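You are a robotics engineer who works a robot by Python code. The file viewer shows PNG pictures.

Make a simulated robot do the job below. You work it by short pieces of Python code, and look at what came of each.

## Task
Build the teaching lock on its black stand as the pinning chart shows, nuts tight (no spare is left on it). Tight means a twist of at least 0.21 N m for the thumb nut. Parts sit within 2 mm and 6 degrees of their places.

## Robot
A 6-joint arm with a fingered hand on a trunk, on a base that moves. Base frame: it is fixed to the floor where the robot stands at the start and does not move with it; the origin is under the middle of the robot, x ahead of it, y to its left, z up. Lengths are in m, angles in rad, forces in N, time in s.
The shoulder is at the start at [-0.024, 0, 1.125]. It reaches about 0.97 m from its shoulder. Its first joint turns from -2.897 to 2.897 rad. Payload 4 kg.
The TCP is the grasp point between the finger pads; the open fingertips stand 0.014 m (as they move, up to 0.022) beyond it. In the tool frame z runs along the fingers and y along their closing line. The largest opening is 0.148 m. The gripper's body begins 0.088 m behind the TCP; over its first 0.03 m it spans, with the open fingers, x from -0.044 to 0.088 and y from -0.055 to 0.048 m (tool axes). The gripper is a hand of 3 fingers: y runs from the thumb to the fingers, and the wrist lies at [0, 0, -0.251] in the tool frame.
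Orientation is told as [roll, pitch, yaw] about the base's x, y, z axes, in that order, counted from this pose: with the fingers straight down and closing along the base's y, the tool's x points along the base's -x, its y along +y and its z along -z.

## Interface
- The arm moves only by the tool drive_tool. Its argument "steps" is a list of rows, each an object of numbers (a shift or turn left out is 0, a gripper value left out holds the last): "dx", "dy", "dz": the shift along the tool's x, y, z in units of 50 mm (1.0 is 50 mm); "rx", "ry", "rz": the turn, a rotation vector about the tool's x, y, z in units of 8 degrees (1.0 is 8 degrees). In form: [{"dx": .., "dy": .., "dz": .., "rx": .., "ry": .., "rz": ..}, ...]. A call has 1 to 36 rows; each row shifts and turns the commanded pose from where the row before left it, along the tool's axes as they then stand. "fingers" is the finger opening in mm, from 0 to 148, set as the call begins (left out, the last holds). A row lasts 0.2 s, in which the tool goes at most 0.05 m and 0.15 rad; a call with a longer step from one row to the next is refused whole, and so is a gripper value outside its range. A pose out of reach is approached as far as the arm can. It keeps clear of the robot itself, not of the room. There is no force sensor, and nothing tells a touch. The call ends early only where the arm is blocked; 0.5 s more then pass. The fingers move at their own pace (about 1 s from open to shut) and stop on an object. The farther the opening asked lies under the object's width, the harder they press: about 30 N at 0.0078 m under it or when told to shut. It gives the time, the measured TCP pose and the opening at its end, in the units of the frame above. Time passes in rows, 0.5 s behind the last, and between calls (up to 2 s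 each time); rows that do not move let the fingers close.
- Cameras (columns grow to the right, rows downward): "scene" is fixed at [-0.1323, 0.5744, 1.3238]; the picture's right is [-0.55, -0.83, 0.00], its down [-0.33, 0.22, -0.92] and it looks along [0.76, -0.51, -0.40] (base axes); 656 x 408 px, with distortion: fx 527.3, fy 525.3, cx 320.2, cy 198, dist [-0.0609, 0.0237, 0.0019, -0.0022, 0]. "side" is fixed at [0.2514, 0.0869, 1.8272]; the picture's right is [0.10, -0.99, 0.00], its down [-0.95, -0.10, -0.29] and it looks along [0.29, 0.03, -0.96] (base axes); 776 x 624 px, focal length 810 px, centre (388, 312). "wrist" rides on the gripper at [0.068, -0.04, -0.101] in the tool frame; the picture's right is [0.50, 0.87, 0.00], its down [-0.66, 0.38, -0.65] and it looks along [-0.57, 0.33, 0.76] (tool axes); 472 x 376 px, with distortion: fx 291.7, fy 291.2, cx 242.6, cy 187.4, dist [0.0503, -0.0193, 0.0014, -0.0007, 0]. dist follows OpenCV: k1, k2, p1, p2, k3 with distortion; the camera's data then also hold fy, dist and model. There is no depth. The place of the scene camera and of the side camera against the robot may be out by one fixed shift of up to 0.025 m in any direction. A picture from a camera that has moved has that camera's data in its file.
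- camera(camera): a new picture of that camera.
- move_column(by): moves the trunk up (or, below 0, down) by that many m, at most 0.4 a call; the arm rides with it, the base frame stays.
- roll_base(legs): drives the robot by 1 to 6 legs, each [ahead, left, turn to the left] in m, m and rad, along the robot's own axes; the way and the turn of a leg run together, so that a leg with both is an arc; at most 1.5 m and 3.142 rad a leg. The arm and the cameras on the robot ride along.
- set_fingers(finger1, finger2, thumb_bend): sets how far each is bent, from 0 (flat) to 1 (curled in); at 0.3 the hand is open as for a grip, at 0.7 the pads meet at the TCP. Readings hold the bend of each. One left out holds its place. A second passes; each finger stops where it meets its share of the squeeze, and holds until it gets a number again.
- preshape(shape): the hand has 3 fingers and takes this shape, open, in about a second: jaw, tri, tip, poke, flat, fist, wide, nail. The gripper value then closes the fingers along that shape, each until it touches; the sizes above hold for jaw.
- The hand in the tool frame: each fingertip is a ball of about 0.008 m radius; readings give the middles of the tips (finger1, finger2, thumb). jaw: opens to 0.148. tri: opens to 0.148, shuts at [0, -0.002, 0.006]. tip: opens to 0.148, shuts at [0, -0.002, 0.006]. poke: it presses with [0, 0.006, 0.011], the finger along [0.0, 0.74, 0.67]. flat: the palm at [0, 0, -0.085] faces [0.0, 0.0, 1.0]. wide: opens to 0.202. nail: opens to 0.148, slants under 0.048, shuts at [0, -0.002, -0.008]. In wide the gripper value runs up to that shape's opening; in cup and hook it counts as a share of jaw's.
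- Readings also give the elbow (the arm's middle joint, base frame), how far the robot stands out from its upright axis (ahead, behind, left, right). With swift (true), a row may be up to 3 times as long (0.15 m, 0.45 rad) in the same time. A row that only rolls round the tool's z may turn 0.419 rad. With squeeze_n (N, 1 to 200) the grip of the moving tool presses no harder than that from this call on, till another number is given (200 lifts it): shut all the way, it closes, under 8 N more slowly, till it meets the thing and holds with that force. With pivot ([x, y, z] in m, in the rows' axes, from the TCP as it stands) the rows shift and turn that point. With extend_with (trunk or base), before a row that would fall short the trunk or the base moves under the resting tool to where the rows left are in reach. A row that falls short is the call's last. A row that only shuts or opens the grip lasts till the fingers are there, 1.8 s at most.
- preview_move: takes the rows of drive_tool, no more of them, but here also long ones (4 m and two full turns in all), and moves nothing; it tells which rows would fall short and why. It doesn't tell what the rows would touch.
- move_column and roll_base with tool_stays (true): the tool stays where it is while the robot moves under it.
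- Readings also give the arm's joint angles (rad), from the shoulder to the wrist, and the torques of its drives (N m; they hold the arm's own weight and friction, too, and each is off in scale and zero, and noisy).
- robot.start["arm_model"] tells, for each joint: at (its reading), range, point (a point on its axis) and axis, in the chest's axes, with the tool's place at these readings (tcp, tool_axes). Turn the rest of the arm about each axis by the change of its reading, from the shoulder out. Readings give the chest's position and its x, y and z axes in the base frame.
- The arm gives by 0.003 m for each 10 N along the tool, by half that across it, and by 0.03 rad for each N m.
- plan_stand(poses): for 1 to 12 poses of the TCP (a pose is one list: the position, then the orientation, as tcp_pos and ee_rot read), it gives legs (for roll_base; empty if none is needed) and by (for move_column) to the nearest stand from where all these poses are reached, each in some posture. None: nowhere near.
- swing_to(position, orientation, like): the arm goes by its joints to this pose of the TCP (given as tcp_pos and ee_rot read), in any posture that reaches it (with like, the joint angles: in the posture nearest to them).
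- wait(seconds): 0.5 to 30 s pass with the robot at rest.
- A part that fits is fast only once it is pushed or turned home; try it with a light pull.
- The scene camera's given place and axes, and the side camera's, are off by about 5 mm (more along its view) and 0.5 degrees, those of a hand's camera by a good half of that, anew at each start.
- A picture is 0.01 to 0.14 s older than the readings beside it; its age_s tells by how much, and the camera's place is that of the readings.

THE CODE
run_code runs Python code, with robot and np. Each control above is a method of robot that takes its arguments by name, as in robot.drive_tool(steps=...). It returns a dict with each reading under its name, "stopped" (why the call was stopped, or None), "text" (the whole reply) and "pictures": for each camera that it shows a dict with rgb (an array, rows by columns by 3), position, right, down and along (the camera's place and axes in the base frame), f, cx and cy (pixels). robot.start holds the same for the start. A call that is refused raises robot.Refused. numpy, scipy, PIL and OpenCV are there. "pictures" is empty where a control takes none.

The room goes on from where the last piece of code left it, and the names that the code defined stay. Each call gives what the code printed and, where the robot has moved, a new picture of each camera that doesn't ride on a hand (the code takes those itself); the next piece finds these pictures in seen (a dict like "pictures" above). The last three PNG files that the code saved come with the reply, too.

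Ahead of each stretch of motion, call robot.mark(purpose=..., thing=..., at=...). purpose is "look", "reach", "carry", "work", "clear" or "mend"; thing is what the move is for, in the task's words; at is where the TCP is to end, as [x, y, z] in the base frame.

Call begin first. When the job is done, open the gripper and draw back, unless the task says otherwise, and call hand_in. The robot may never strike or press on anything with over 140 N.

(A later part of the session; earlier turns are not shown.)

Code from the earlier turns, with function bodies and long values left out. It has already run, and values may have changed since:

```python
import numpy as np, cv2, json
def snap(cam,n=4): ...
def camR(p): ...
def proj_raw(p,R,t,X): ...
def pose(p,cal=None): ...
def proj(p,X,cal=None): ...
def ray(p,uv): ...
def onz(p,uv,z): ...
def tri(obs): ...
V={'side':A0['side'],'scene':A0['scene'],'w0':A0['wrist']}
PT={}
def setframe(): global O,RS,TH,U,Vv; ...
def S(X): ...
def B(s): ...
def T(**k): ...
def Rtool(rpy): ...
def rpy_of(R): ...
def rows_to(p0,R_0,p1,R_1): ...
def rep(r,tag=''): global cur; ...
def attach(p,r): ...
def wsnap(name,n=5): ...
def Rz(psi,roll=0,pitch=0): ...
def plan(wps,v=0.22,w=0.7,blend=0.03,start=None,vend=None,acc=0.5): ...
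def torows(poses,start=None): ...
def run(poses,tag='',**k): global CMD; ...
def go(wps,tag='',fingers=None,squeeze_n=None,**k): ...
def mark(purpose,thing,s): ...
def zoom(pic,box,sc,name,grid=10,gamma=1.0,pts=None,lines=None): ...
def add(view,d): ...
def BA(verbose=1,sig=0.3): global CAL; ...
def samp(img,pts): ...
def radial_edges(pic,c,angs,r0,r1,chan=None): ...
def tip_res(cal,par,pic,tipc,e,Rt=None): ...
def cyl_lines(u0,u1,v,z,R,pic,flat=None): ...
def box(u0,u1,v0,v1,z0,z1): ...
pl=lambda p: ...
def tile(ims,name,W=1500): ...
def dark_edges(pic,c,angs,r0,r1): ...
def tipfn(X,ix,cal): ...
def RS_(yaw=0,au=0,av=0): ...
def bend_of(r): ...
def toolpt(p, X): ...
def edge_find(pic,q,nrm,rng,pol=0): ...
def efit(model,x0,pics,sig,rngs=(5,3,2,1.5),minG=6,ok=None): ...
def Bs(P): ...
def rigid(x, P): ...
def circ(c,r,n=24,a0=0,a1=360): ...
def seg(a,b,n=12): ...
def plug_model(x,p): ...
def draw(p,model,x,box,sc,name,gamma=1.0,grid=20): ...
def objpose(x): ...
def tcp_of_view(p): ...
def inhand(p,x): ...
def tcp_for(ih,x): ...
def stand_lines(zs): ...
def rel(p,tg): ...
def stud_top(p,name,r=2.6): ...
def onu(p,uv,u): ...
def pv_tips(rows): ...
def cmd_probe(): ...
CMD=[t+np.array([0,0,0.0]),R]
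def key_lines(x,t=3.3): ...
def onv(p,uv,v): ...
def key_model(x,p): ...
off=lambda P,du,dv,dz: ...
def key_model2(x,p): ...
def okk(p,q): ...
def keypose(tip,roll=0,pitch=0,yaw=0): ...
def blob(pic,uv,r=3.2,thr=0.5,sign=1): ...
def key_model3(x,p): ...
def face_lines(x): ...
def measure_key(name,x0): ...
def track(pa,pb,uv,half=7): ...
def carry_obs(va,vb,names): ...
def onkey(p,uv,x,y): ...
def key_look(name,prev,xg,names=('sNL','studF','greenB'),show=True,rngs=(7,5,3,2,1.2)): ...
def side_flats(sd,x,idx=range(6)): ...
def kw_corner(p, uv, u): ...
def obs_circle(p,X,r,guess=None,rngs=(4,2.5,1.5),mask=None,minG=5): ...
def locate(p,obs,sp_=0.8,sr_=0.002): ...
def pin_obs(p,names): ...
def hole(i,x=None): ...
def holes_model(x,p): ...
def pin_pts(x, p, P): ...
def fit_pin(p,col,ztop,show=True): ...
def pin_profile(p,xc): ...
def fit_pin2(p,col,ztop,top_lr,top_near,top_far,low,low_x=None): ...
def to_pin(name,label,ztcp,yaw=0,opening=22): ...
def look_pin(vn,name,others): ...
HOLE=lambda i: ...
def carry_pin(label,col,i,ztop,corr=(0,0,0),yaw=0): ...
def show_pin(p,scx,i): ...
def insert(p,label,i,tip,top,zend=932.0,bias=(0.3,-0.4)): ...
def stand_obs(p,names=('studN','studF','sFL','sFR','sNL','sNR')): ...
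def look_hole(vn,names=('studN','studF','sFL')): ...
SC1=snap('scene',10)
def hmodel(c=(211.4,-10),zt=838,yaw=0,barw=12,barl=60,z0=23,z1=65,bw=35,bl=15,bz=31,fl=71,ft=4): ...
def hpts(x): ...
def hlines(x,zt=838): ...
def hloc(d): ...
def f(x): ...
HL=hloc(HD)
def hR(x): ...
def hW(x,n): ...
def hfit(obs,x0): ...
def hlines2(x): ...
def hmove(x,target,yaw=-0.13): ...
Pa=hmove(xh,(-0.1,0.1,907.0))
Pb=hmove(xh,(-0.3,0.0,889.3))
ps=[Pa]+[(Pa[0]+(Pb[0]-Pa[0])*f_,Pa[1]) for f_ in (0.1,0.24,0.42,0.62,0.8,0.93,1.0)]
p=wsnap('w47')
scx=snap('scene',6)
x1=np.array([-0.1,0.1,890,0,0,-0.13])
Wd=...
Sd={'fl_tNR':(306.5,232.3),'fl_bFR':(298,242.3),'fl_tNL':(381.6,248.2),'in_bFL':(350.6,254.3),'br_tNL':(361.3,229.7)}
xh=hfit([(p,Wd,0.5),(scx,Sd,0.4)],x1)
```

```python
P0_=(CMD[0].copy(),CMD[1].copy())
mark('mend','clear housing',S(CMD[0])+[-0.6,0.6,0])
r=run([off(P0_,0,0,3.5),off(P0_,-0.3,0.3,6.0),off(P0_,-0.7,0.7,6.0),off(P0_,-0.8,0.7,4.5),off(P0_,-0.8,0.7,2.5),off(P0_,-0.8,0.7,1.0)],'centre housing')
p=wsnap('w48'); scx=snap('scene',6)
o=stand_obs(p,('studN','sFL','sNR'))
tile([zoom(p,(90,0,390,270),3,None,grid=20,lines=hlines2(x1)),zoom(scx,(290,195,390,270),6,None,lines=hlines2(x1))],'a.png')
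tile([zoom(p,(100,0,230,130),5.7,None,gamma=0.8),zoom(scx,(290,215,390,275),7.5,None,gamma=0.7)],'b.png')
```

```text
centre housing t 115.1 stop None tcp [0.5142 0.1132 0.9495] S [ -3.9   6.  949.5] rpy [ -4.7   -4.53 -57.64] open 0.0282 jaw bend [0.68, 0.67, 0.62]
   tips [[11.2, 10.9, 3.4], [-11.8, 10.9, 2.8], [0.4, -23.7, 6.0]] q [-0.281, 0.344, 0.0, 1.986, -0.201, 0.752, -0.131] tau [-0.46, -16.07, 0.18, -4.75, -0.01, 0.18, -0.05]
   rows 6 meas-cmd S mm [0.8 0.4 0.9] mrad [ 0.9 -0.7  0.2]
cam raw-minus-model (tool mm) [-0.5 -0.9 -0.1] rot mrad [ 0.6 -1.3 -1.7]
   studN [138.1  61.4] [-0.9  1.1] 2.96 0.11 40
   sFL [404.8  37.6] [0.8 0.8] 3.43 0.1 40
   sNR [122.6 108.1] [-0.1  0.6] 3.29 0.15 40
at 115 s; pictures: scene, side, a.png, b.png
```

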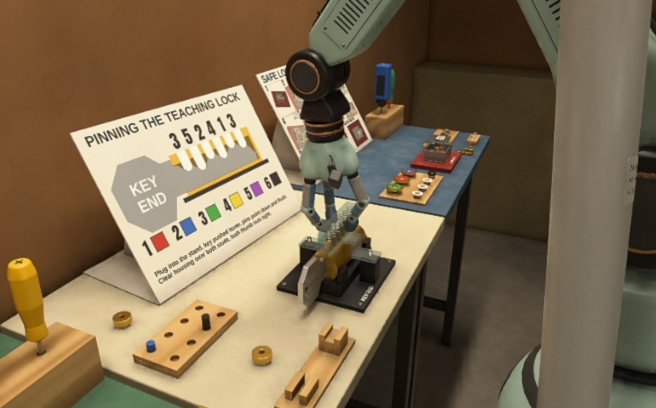

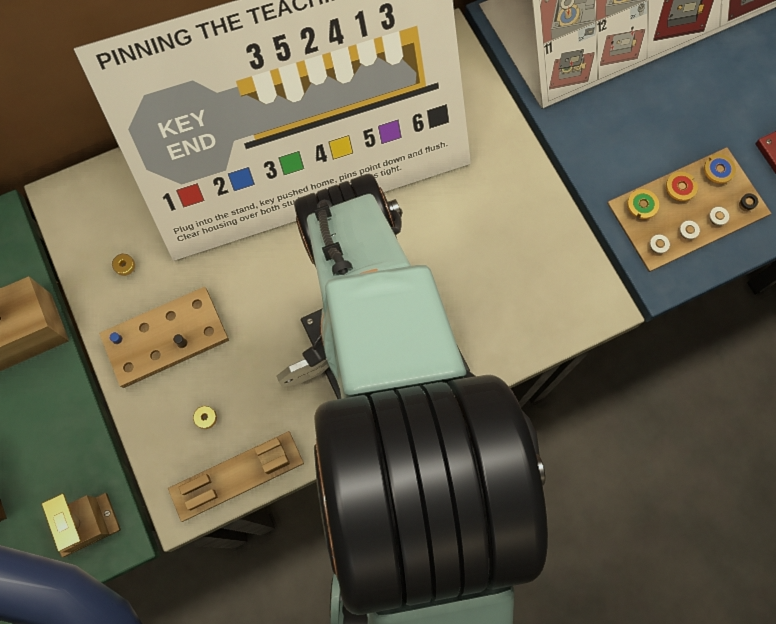

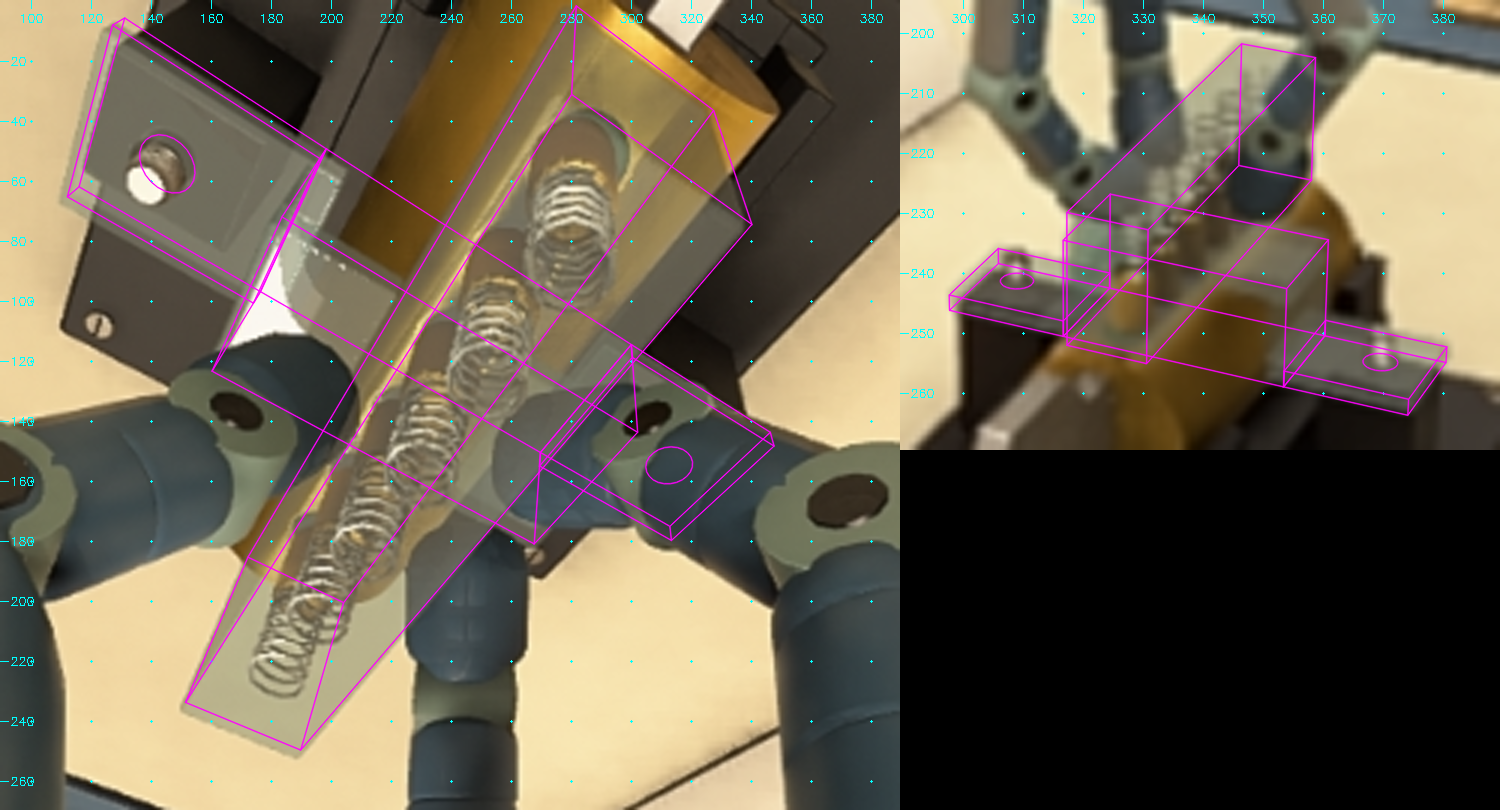

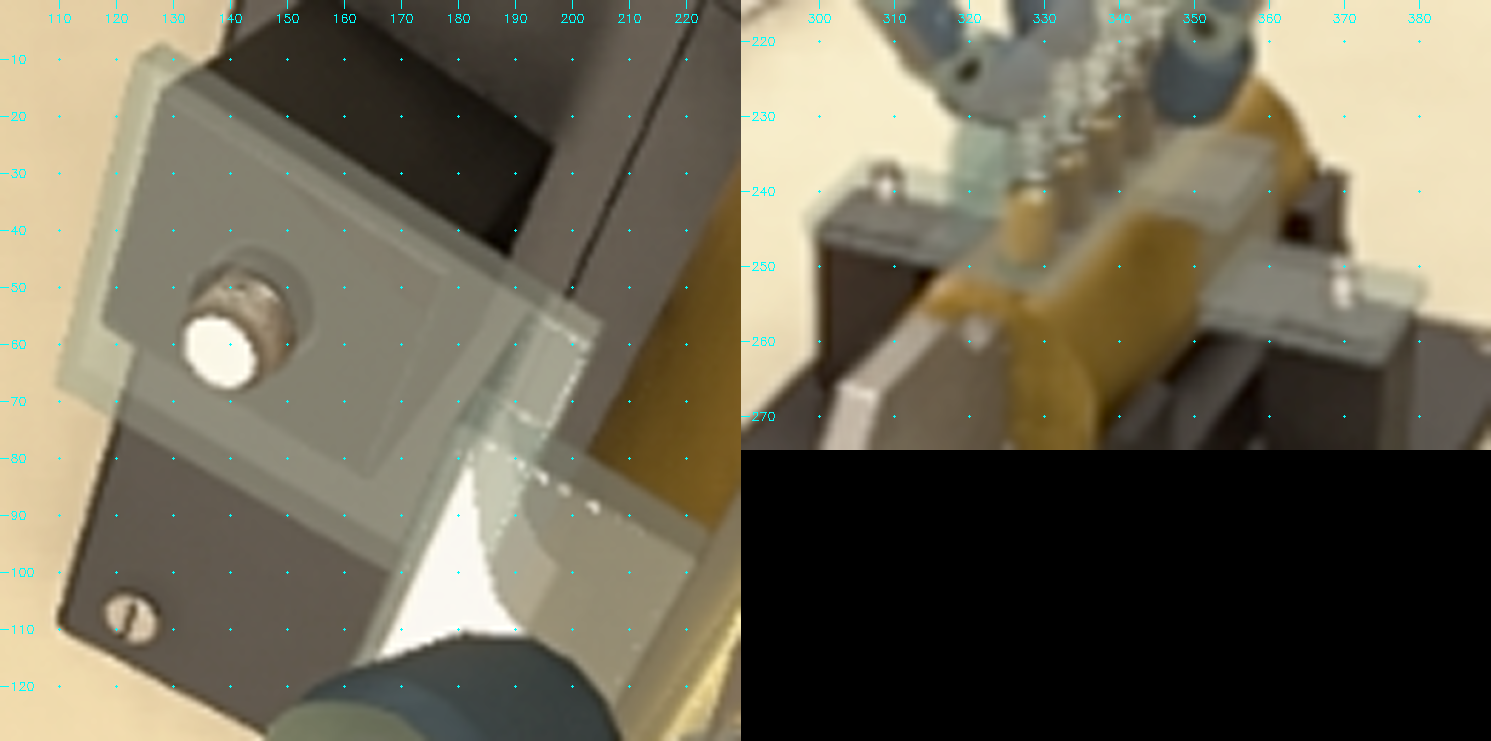

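```python
p=V['w45']; 
def ray(p,uv):
    # two points on the ray by intersecting two heights
    a=np.array(onz(p,uv,0.9)); b=np.array(onz(p,uv,1.0)); return a,b
print(list(V.keys()))
```

```text
['side', 'scene', 'w0', 'w1', 'w2', 'w3', 'w4', 'w5', 'w6', 'w7', 'w8', 'w9', 'w10', 'w11', 'w12', 'w13', 'w14', 'w15', 'w16', 'w17', 'w18', 'w19', 'w20', 'w21', 'w22', 'w23', 'w24', 'w25', 'w26', 'w27', 'w28', 'w29', 'w30', 'w31', 'w32', 'w33', 'w34', 'w35', 'w36', 'w37', 'w38', 'w39', 'w40', 'w41', 'w42', 'w43', 'w44', 'w45', 'w46', 'w47', 'w48']
at 115 s; pictures: none, as the robot has not moved
```

```python
def ray(p,uv):
    R,t=pose(p); uv=np.atleast_2d(np.array(uv,float))
    xy=np.c_[(uv[:,0]-p['cx'])/p['f'],(uv[:,1]-p['cy'])/p['f']]
    for it in range(12):
        d=np.c_[xy,np.ones(len(xy))]@R.T
        xy=xy+(uv-proj(p,t+d))/p['f']
    d=np.c_[xy,np.ones(len(xy))]@R.T
    return t,d/np.linalg.norm(d,axis=1,keepdims=True)
print(S(onz(V['w33'],(122.5,100.8),0.904)))
def tool_ray(p,uv):
    t,d=ray(p,uv); a=toolpt(p,t); b=toolpt(p,t+d[0]*0.1); return a,(b-a)/100
def disc(p,uv,ang,side,w):
    a,d=tool_ray(p,uv); e=np.array([np.cos(np.radians(ang)),np.sin(np.radians(ang)),0]); n=np.array([-e[1],e[0],0])*side
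    X=a+d*(w-a@n)/(d@n); return np.round([X@e,X[2]],1)
D=[('w43',46,(115.5,115.5),(12,150),(376,101),(444.5,150)),('w44',26,(167.5,136),(78,156),(330,119),(397,156)),('w34',19,(176.8,140.7),None,(309.5,127.5),None),('w41',12,(194,148),(113,164),(290.5,136.5),(352,167))]
for w in (9,10,11,12):
    print('w',w)
    for n,r_,a,b,c,d in D:
        p=V[n]; print('  ',r_,'thumb',disc(p,a,-90,1,w),None if b is None else disc(p,b,-90,1,w),'f1',disc(p,c,30,-1,w),None if d is None else disc(p,d,30,-1,w))
```

```text
[ -0.2943 -55.5975 904.    ]
w 9
   46 thumb [ 50.7 -14.7] [ 64.3 -45.1] f1 [ 58.  -11.8] [ 62.8 -44.1]
   26 thumb [ 33.4 -13. ] [ 52.6 -39.1] f1 [43.  -9.7] [ 53.7 -40. ]
   19 thumb [ 29.9 -13.2] None f1 [35.6 -8.9] None
   12 thumb [ 23.3 -12.9] [ 44.3 -37. ] f1 [28.1 -8.9] [ 42.8 -37.4]
w 10
   46 thumb [ 50.5 -16.2] [ 63.9 -46.1] f1 [ 57.7 -13.3] [ 62.4 -45.1]
   26 thumb [ 33.4 -14.5] [ 52.3 -40.1] f1 [ 43.  -11.3] [ 53.5 -41.1]
   19 thumb [ 30.  -14.7] None f1 [ 35.6 -10.6] None
   12 thumb [ 23.5 -14.4] [ 44.2 -38.1] f1 [ 28.3 -10.6] [ 42.8 -38.6]
w 11
   46 thumb [ 50.3 -17.7] [ 63.4 -47. ] f1 [ 57.4 -14.9] [ 62.1 -46.1]
   26 thumb [ 33.5 -16. ] [ 52.1 -41.2] f1 [ 42.9 -12.9] [ 53.3 -42.1]
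   19 thumb [ 30.1 -16.2] None f1 [ 35.7 -12.2] None
   12 thumb [ 23.8 -15.9] [ 44.1 -39.2] f1 [ 28.6 -12.2] [ 42.7 -39.7]
w 12
   46 thumb [ 50.1 -19.1] [ 63. -48.] f1 [ 57.1 -16.4] [ 61.7 -47.1]
   26 thumb [ 33.6 -17.5] [ 51.8 -42.2] f1 [ 42.9 -14.5] [ 53.1 -43.2]
   19 thumb [ 30.3 -17.7] None f1 [ 35.8 -13.8] None
   12 thumb [ 24.  -17.4] [ 44.  -40.3] f1 [ 28.8 -13.8] [ 42.7 -40.8]
at 115 s; pictures: none, as the robot has not moved
```

```python
P0_=(CMD[0].copy(),CMD[1].copy())
mark('work','clear housing',S(CMD[0])+[0,0,-3])
r=run([off(P0_,0,0,-2),off(P0_,0,0,-3.8)],'seat housing')
p=wsnap('w49'); scx=snap('scene',6)
o=stand_obs(p,('studN','sFL','sNR')); locate(p,o)
tile([zoom(p,(90,0,390,270),3,None,grid=20,lines=hlines2(x1)),zoom(scx,(290,195,390,270),6,None,lines=hlines2(x1))],'a.png')
```

```text
seat housing t 115.8 stop None tcp [0.5146 0.114  0.9479] S [ -4.3   6.7 947.9] rpy [ -4.7   -4.53 -57.64] open 0.028 jaw bend [0.68, 0.67, 0.62]
   tips [[10.1, 11.3, 2.4], [-11.8, 10.9, 2.8], [0.4, -23.7, 6.0]] q [-0.281, 0.346, 0.0, 1.986, -0.202, 0.75, -0.131] tau [-0.57, -12.19, 0.04, -3.68, 0.0, -0.04, 0.0]
   rows 2 meas-cmd S mm [0.3 1.2 3.1] mrad [ 0.9 -0.7  0.2]
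cam raw-minus-model (tool mm) [-2.3 -1.5 -0. ] rot mrad [ 0.  -1.1 -1.2]
   studN [137.   61.6] [1.  0.2] 2.96 0.12 40
   sFL [403.5  36.7] [ 0.2 -1. ] 2.6 0.4 40
   sNR [121.8 108.4] [ 1.1 -0. ] 3.31 0.13 39
locate res 0.03 true tcp [ -4.24   6.34 948.03] true-cmd [0.38 0.78 3.2 ] rot [ 0.8 -0.7  0.2]
at 116 s; pictures: scene, side, a.png
```

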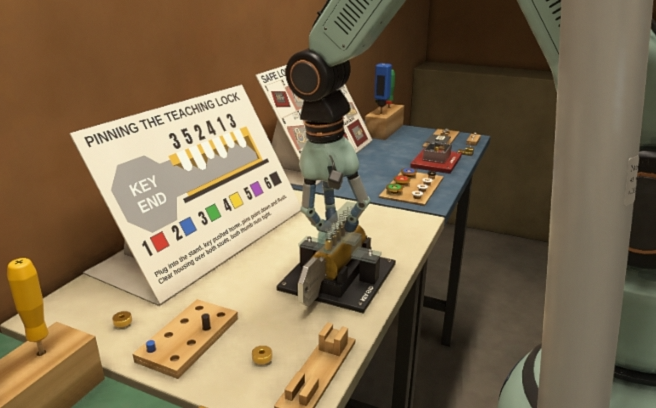

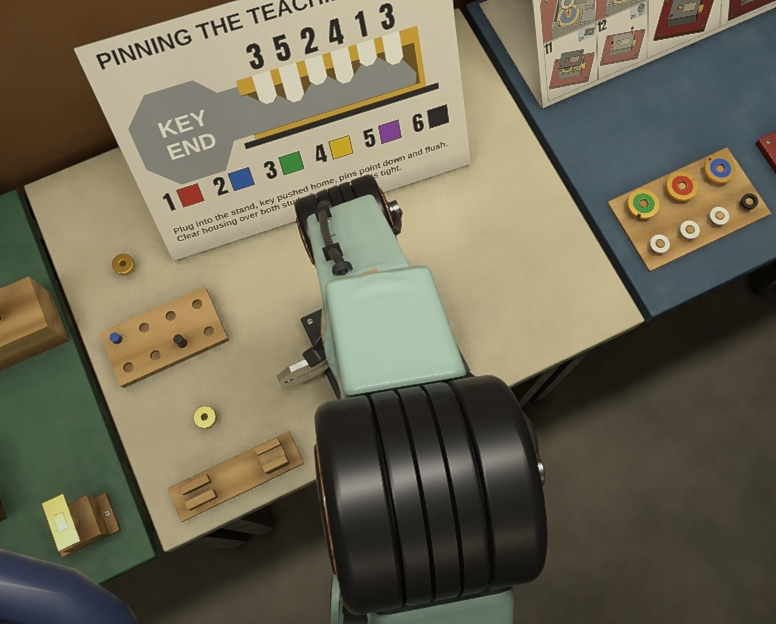

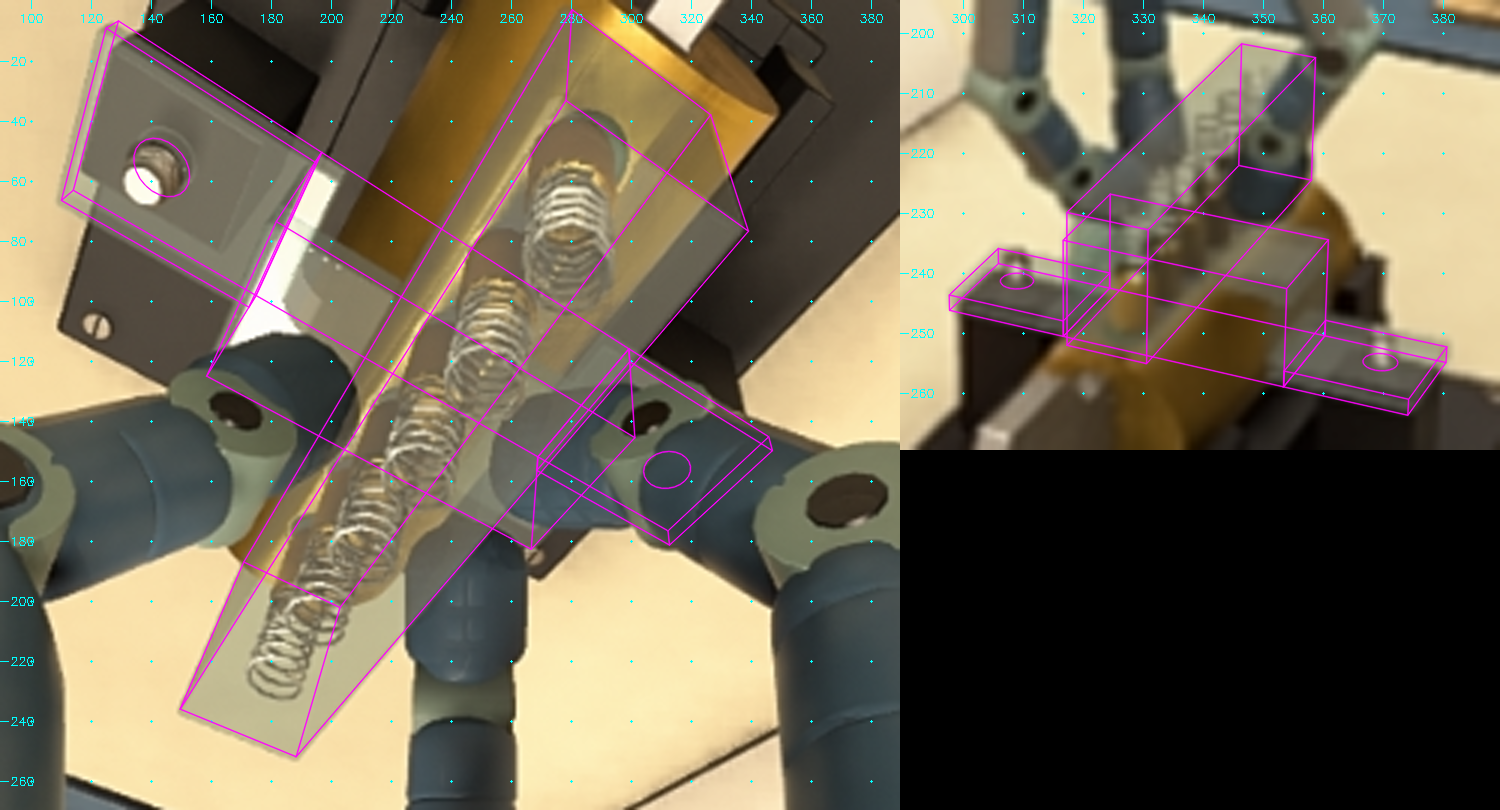

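```python
P0_=(CMD[0].copy(),CMD[1].copy())
st=[off(P0_,0,0,2),off(P0_,0,0,3.5),off(P0_,0,0,5),off(P0_,0,0,11)]
g=S(PT['nutN']); Rg=RS_(60); gz=857.3
ps=st+plan([(B((-12,4,992)),P0_[1]),(B((-130,8,985)),RS_(25)),(B((g[0],g[1],925)),Rg),(B((g[0]-1.0,g[1]-0.5,gz)),Rg)],start=st[-1],v=0.19,w=0.65,acc=0.35,blend=[0.015,0.05,0.03],vend=(0.015,0.04))
print(len(ps)); mark('reach','thumb nut',(g[0],g[1],gz))
r=run(ps,'to nutN',fingers=44.0)
p=wsnap('w50'); scx=snap('scene',6); sd=snap('side',6)
def nutlines(c,zt,h=12.5,R=14): return [circ((c[0],c[1],zt),R,36,0,359.9),circ((c[0],c[1],zt-h),R,36,0,359.9),circ((c[0],c[1],zt),4.2,24,0,359.9)]
tile([zoom(p,(180,95,300,215),6,None),zoom(p,(180,95,300,215),6,None,lines=nutlines(g,g[2]))],'a.png')
tile([zoom(sd,(300,260,470,400),4.4,None,gamma=0.8),zoom(sd,(300,260,470,400),4.4,None,gamma=0.8,lines=hlines2(x1)),zoom(scx,(290,195,390,270),7,None,gamma=0.8),zoom(scx,(290,195,390,270),7,None,lines=hlines2(x1))],'b.png')
```

```text
19
to nutN t 120.1 stop None tcp [0.3963 0.3163 0.8563] S [-238.6   11.6  856.3] rpy [0.23 0.06 1.55] open 0.0437 jaw bend [0.58, 0.59, 0.58]
   tips [[25.3, 14.9, 5.7], [-25.3, 15.0, 5.0], [0.3, -29.7, 6.2]] q [-0.763, 0.531, 0.0, 2.089, -0.213, 0.433, -0.646] tau [-2.27, -16.76, 0.08, -3.68, -0.07, 0.0, 0.04]
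   rows 19 meas-cmd S mm [ 1.5  0.4 -1. ] mrad [1.1 4.  0.9]
cam raw-minus-model (tool mm) [ 1.5  0.2 -0.4] rot mrad [ 0.8 -1.  -0.9]
at 120 s; pictures: scene, side, a.png, b.png
```

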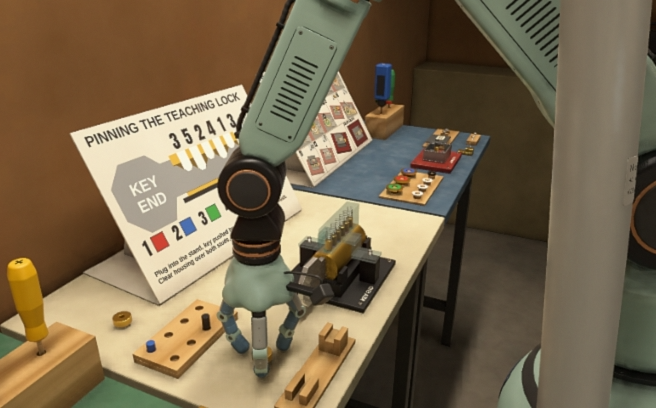

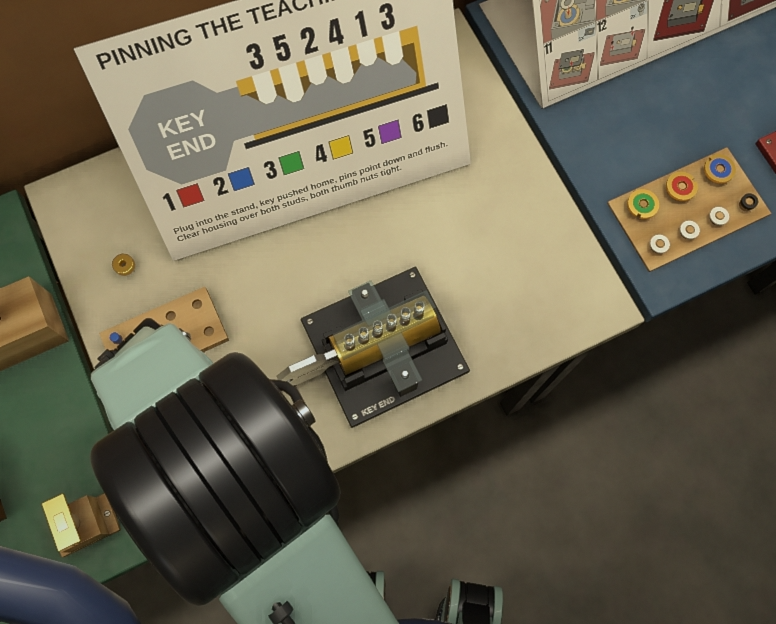

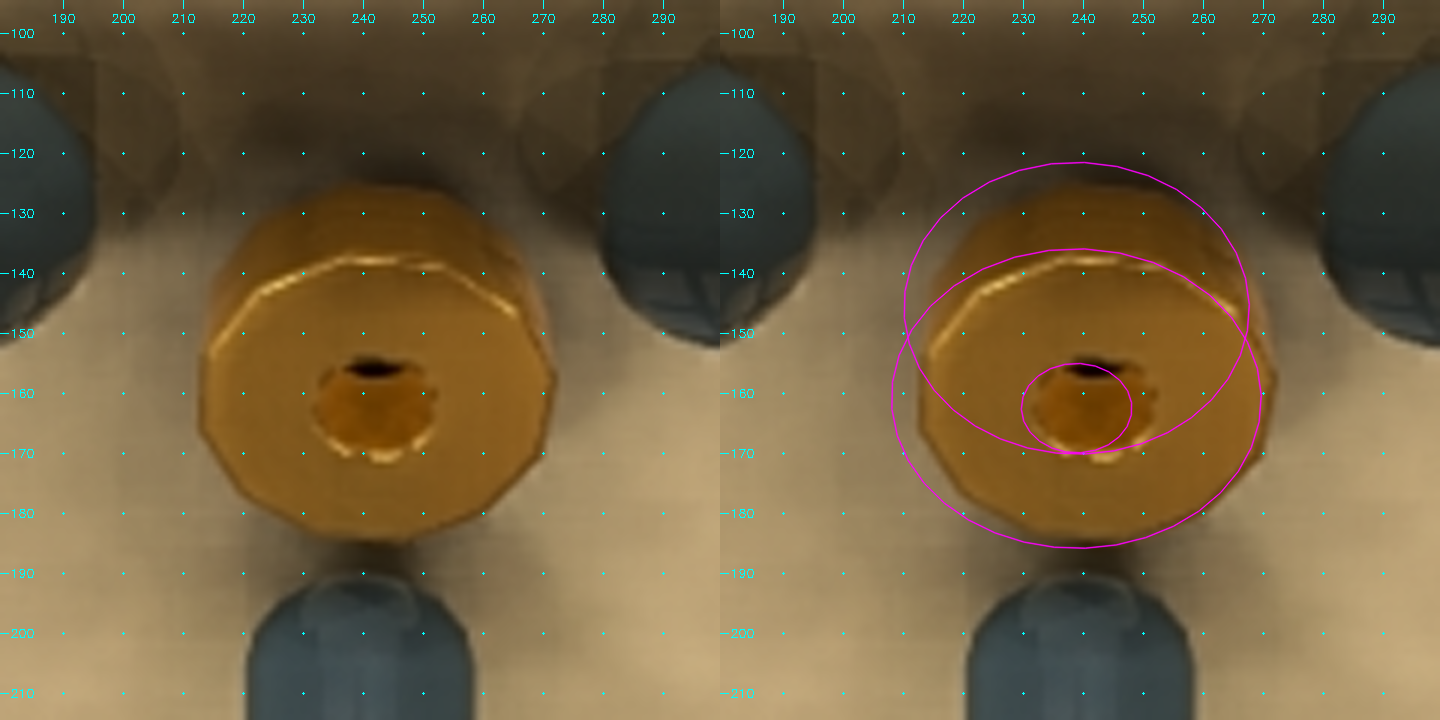

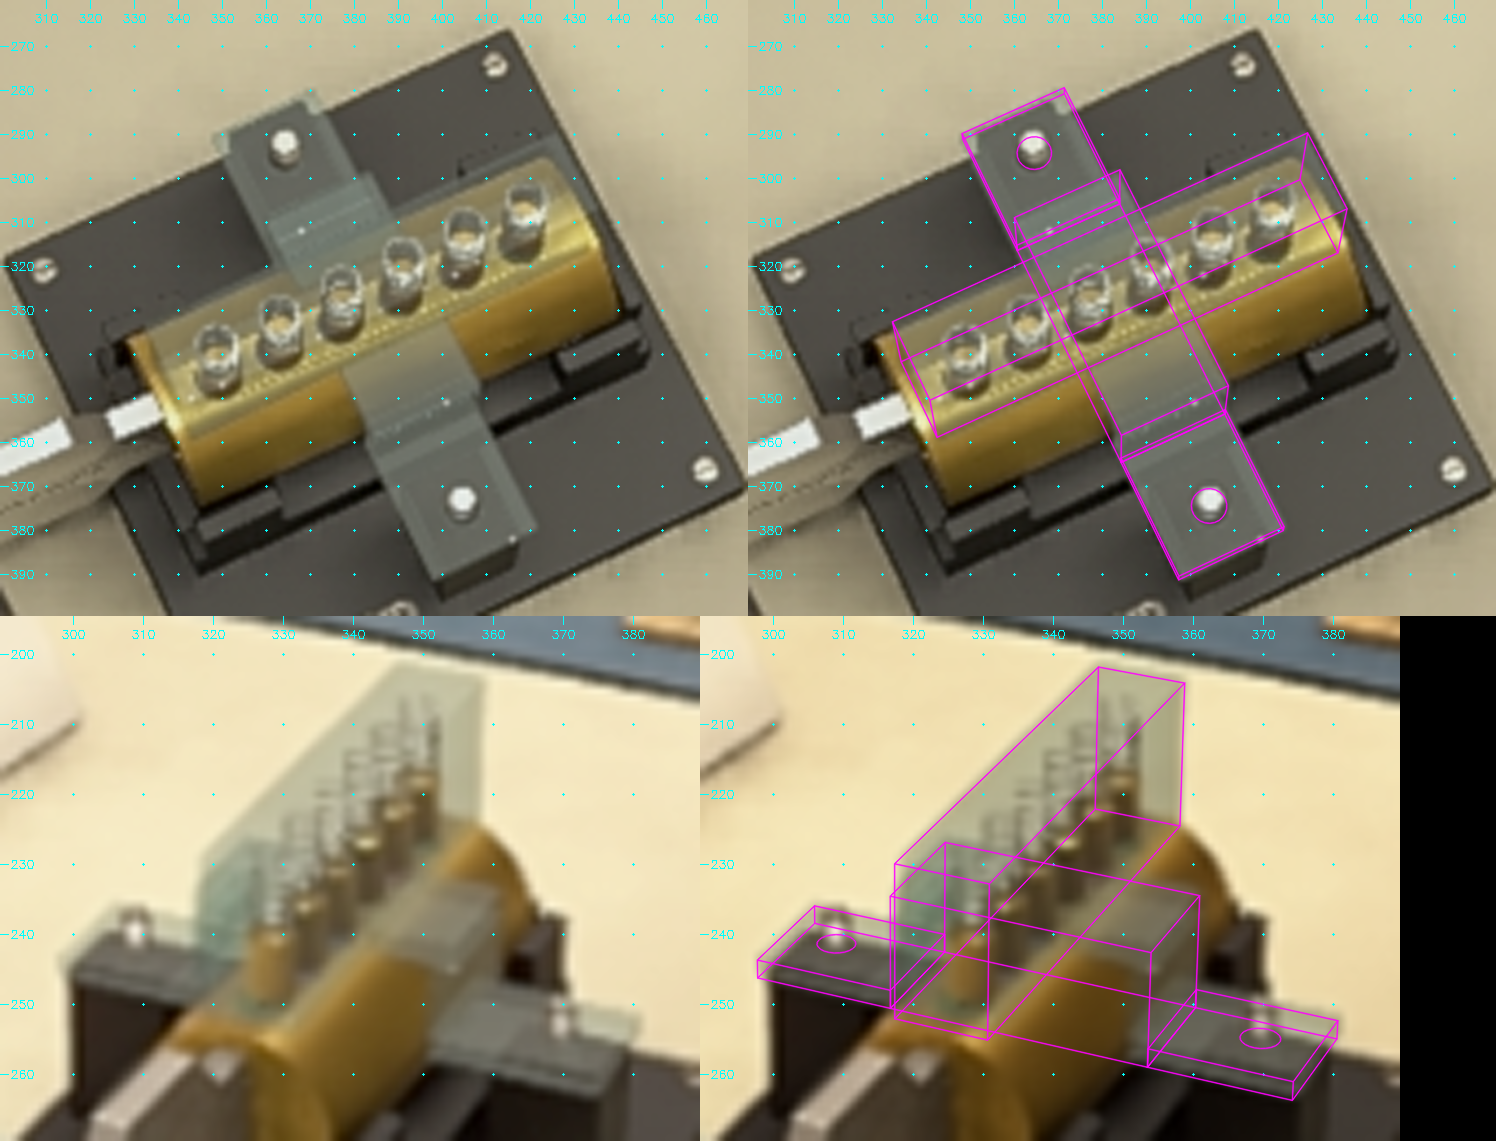

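```python
cs=np.array([(234.5,137.3),(251,138),(264.5,145.5),(272.2,158),(270,171),(260.5,180.3),(246.5,185),(231,183.3),(219,176.3),(212.3,164.5),(214,152),(221.5,142.5)])
X=S(onz(p,cs,0.8514)) if False else np.array([S(onz(p,c,0.8514)) for c in cs])
c=X.mean(0); print(c,np.round(np.hypot(*(X-c)[:,:2].T),2),np.round(np.degrees(np.arctan2(*(X-c)[:,1::-1].T))%30,1))
print('in tool',toolpt(p,B(c)))
for k,uv in ((0,(236,125.2)),(1,(251,125.8))):
    zs=np.linspace(836,846,101); e=[np.linalg.norm(proj(p,B((X[k,0],X[k,1],z)))[0]-uv) for z in zs]; print(zs[np.argmin(e)],min(e))
SD2=sd; SC2=scx
tile([zoom(p,(0,0,472,376),3,None,grid=20,gamma=0.7)],'a.png')
```

```text
[-240.335    11.4095  851.4   ] [13.32 13.27 13.36 14.02 14.34 14.23 14.07 13.71 13.54 13.44 13.34 13.51] [12.9 12.2 11.4  8.9  8.5 10.  10.   8.3  8.1  5.9  5.7  9.6]
in tool [0.9708 1.3859 4.9066]
841.0 1.2098961239000665
841.0 0.6759872114930943
at 120 s; pictures: a.png
```

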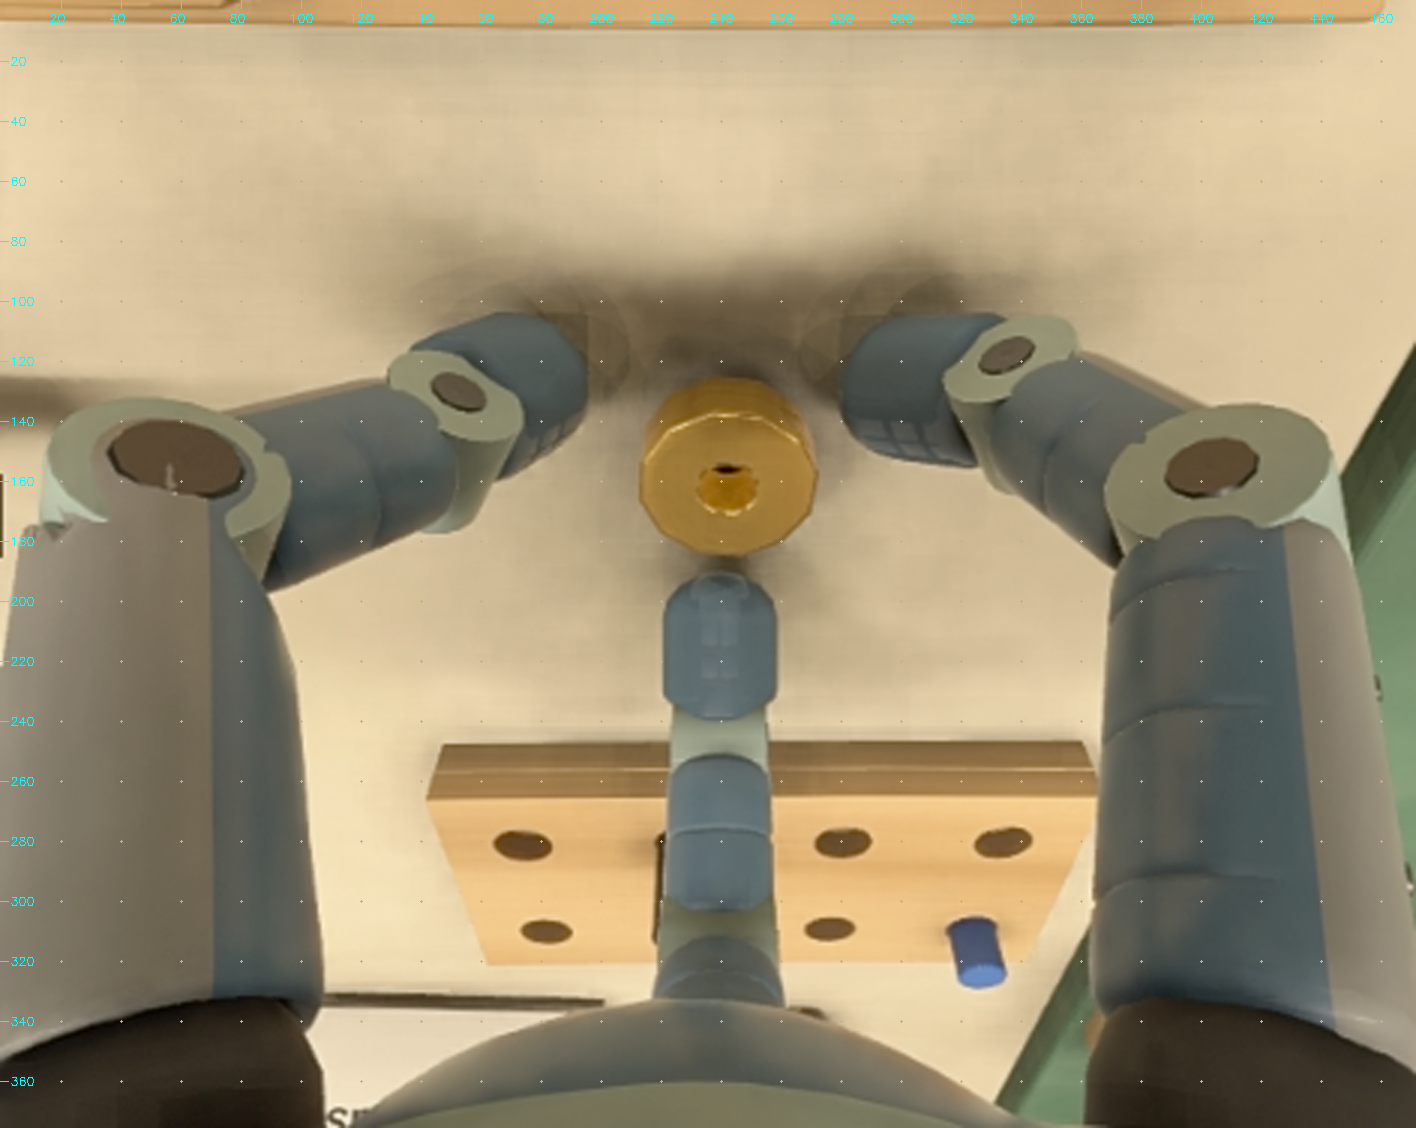

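```python
P0_=(CMD[0].copy(),CMD[1].copy())
st=[P0_,P0_,off(P0_,0,0,3),off(P0_,0,0,9)]
sN=S(PT['studN']); g0=S(P0_[0]); Rg=RS_(120)
g=(sN[0]-0.5,sN[1]-0.7,926.0)
ps=st+plan([(B((g0[0],g0[1],915)),RS_(65)),(B((-130,-52,962)),RS_(108)),(B((g[0],g[1],958)),Rg),(B(g),Rg)],start=st[-1],v=0.17,w=0.6,acc=0.3,blend=[0.025,0.04,0.014],vend=(0.015,0.04))
print(len(ps)); print(np.round([S(a) for a,b in ps[-8:]],1))
mark('carry','thumb nut',(sN[0],sN[1],920))
r=run(ps,'nut over near stud',fingers=0.0,squeeze_n=10.0)
p=wsnap('w51'); scx=snap('scene',6)
tile([zoom(p,(0,0,472,376),3,None,grid=20,gamma=0.8,lines=hlines2(x1),pts=proj(p,np.array([PT[n] for n in('studN','studF','sFL','sNL','sNR','sFR')])))],'a.png')
tile([zoom(p,(190,105,290,205),7,None,gamma=0.8),zoom(scx,(340,205,400,270),12,None,gamma=0.8,grid=5)],'b.png')
```

```text
21
[[-110.1  -51.9  960.7]
 [ -79.1  -53.7  960.4]
 [ -46.7  -54.7  959.4]
 [ -15.5  -55.8  958.5]
 [  -1.6  -56.2  950.1]
 [  -0.7  -56.3  939.6]
 [  -0.7  -56.3  932. ]
 [  -0.7  -56.3  926. ]]
nut over near stud t 125.2 stop None tcp [0.4649 0.0771 0.9258] S [  1.2 -54.9 925.8] rpy [-0.06  0.11 61.65] open 0.0233 jaw bend [0.64, 0.65, 0.64]
   tips [[16.9, 9.3, 5.3], [-16.0, 9.1, 6.2], [0.2, -19.1, 6.0]] q [-0.157, 0.258, 0.0, 2.232, -0.044, 0.52, -2.452] tau [-0.96, -13.02, 0.09, -4.0, -0.16, -0.03, 0.01]
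   rows 21 meas-cmd S mm [ 1.9  1.3 -0.2] mrad [-1.2 -1.9  2.7]
cam raw-minus-model (tool mm) [ 2.7  2.1 -0.1] rot mrad [ 0.3 -0.2  0.9]
at 125 s; pictures: scene, side, a.png, b.png
```

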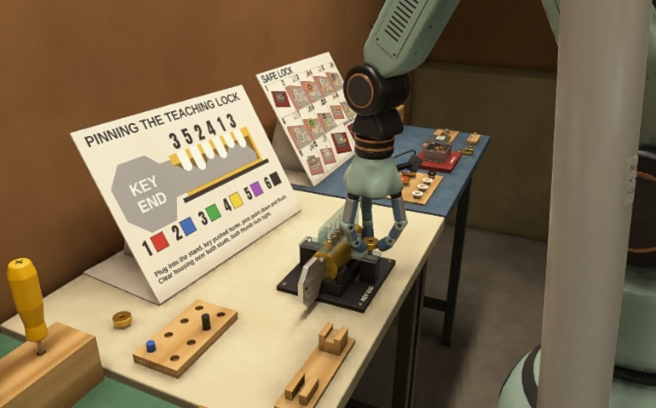

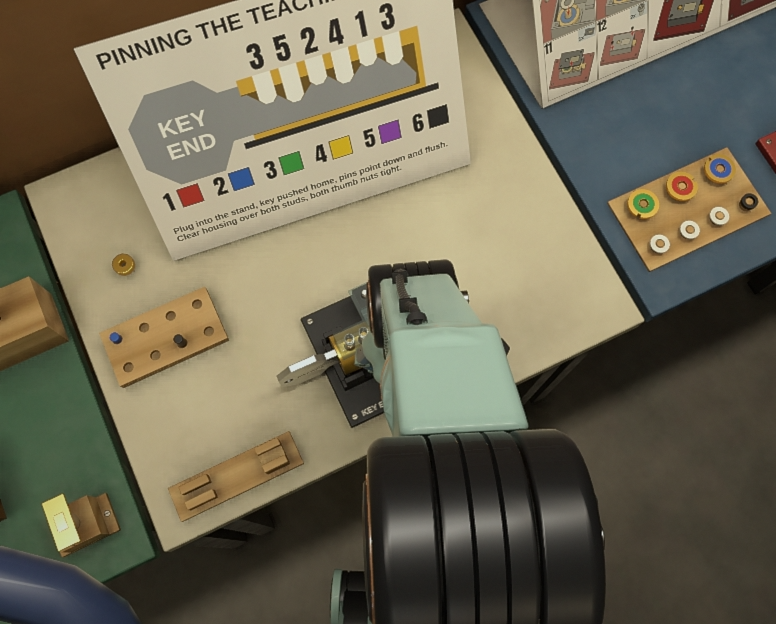

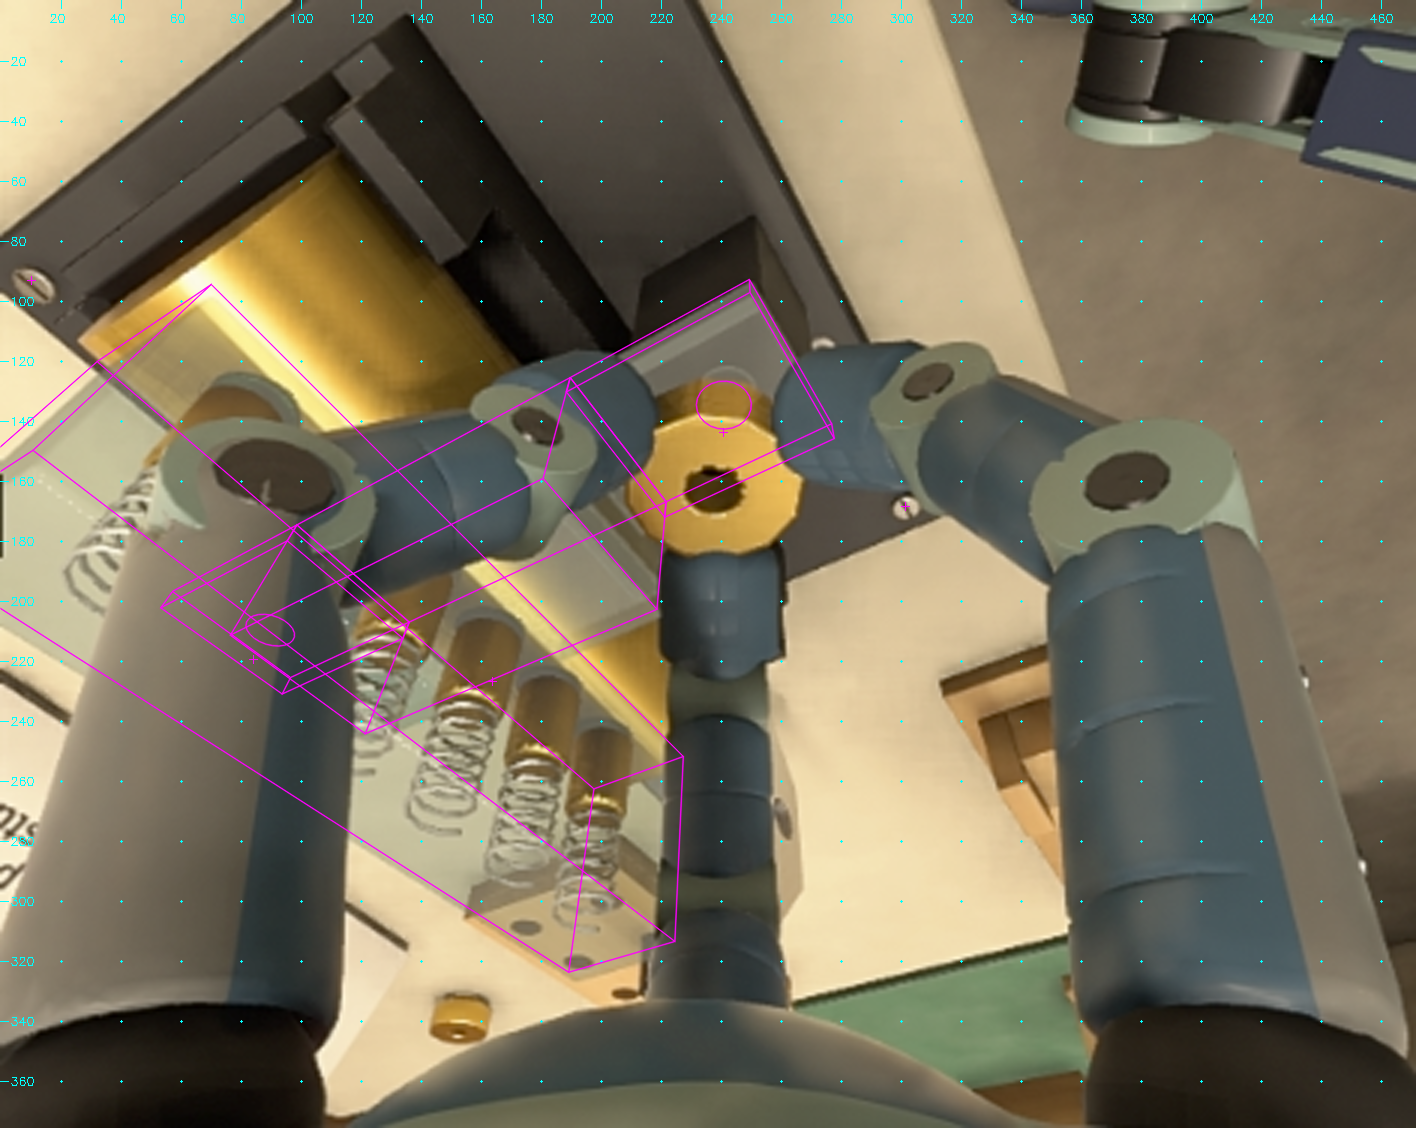

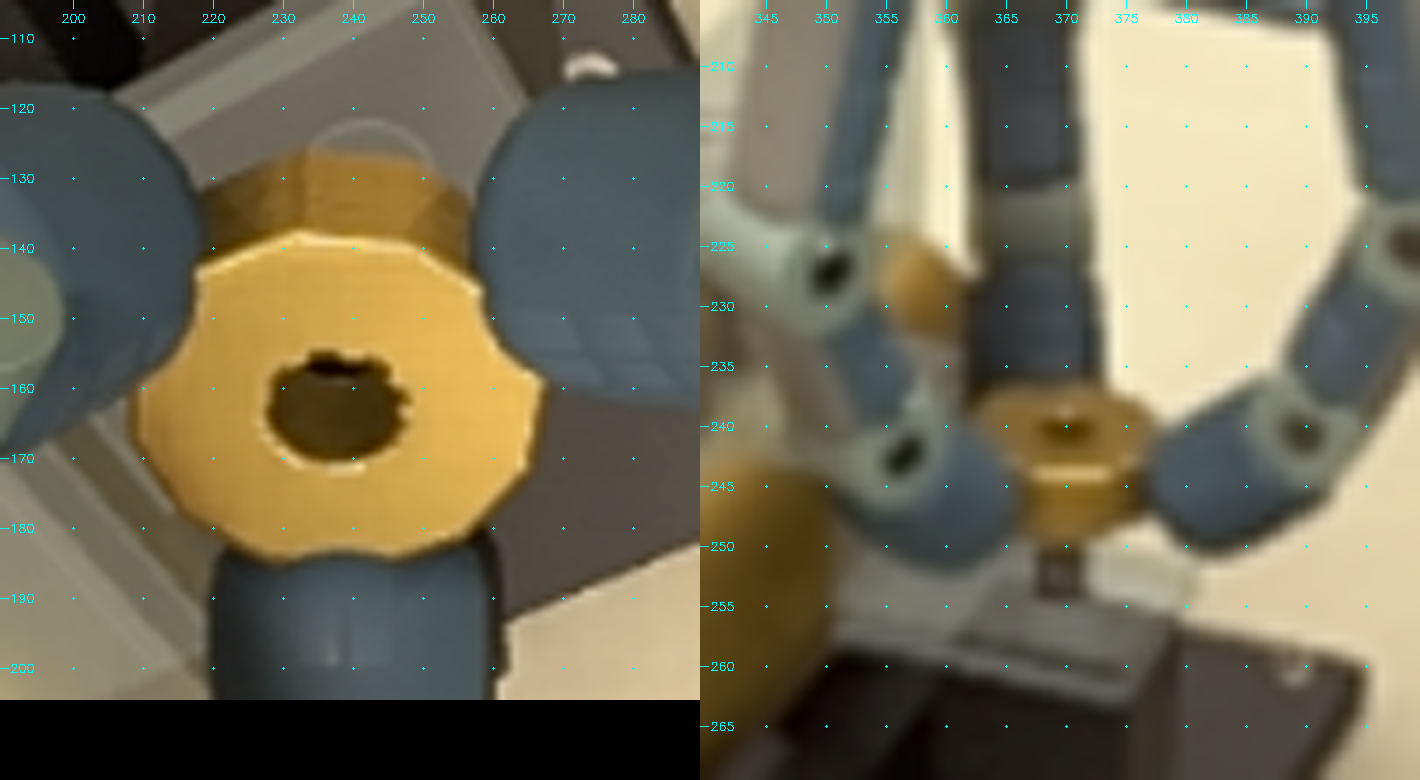

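```python
o=stand_obs(p,('sFR','sNL'))
xH=np.array([-0.1,0.1,890.3,0,0,-0.13])
for n in HL: PT['H_'+n]=B(hW(xH,n))
tile([zoom(p,(0,75,40,115),12,None,gamma=0.7,grid=5),zoom(p,(280,150,320,190),12,None,gamma=0.7,grid=5),zoom(p,(200,60,280,140),6,None,gamma=0.6,lines=box(-11,11,-69,-42,847.5,890)+hlines2(xH)),zoom(p,(200,60,280,140),6,None,gamma=0.6),zoom(p,(160,240,240,330),6,None,gamma=0.8,lines=hlines2(xH)),zoom(p,(160,240,240,330),6,None,gamma=0.8)],'a.png')
```

```text
sFR [12.1 93.9] [2.1 1.1] 2.73 0.29 40
   sNL [301.6 168.9] [0.3 0.7] 3.25 0.17 40
at 125 s; pictures: a.png
```

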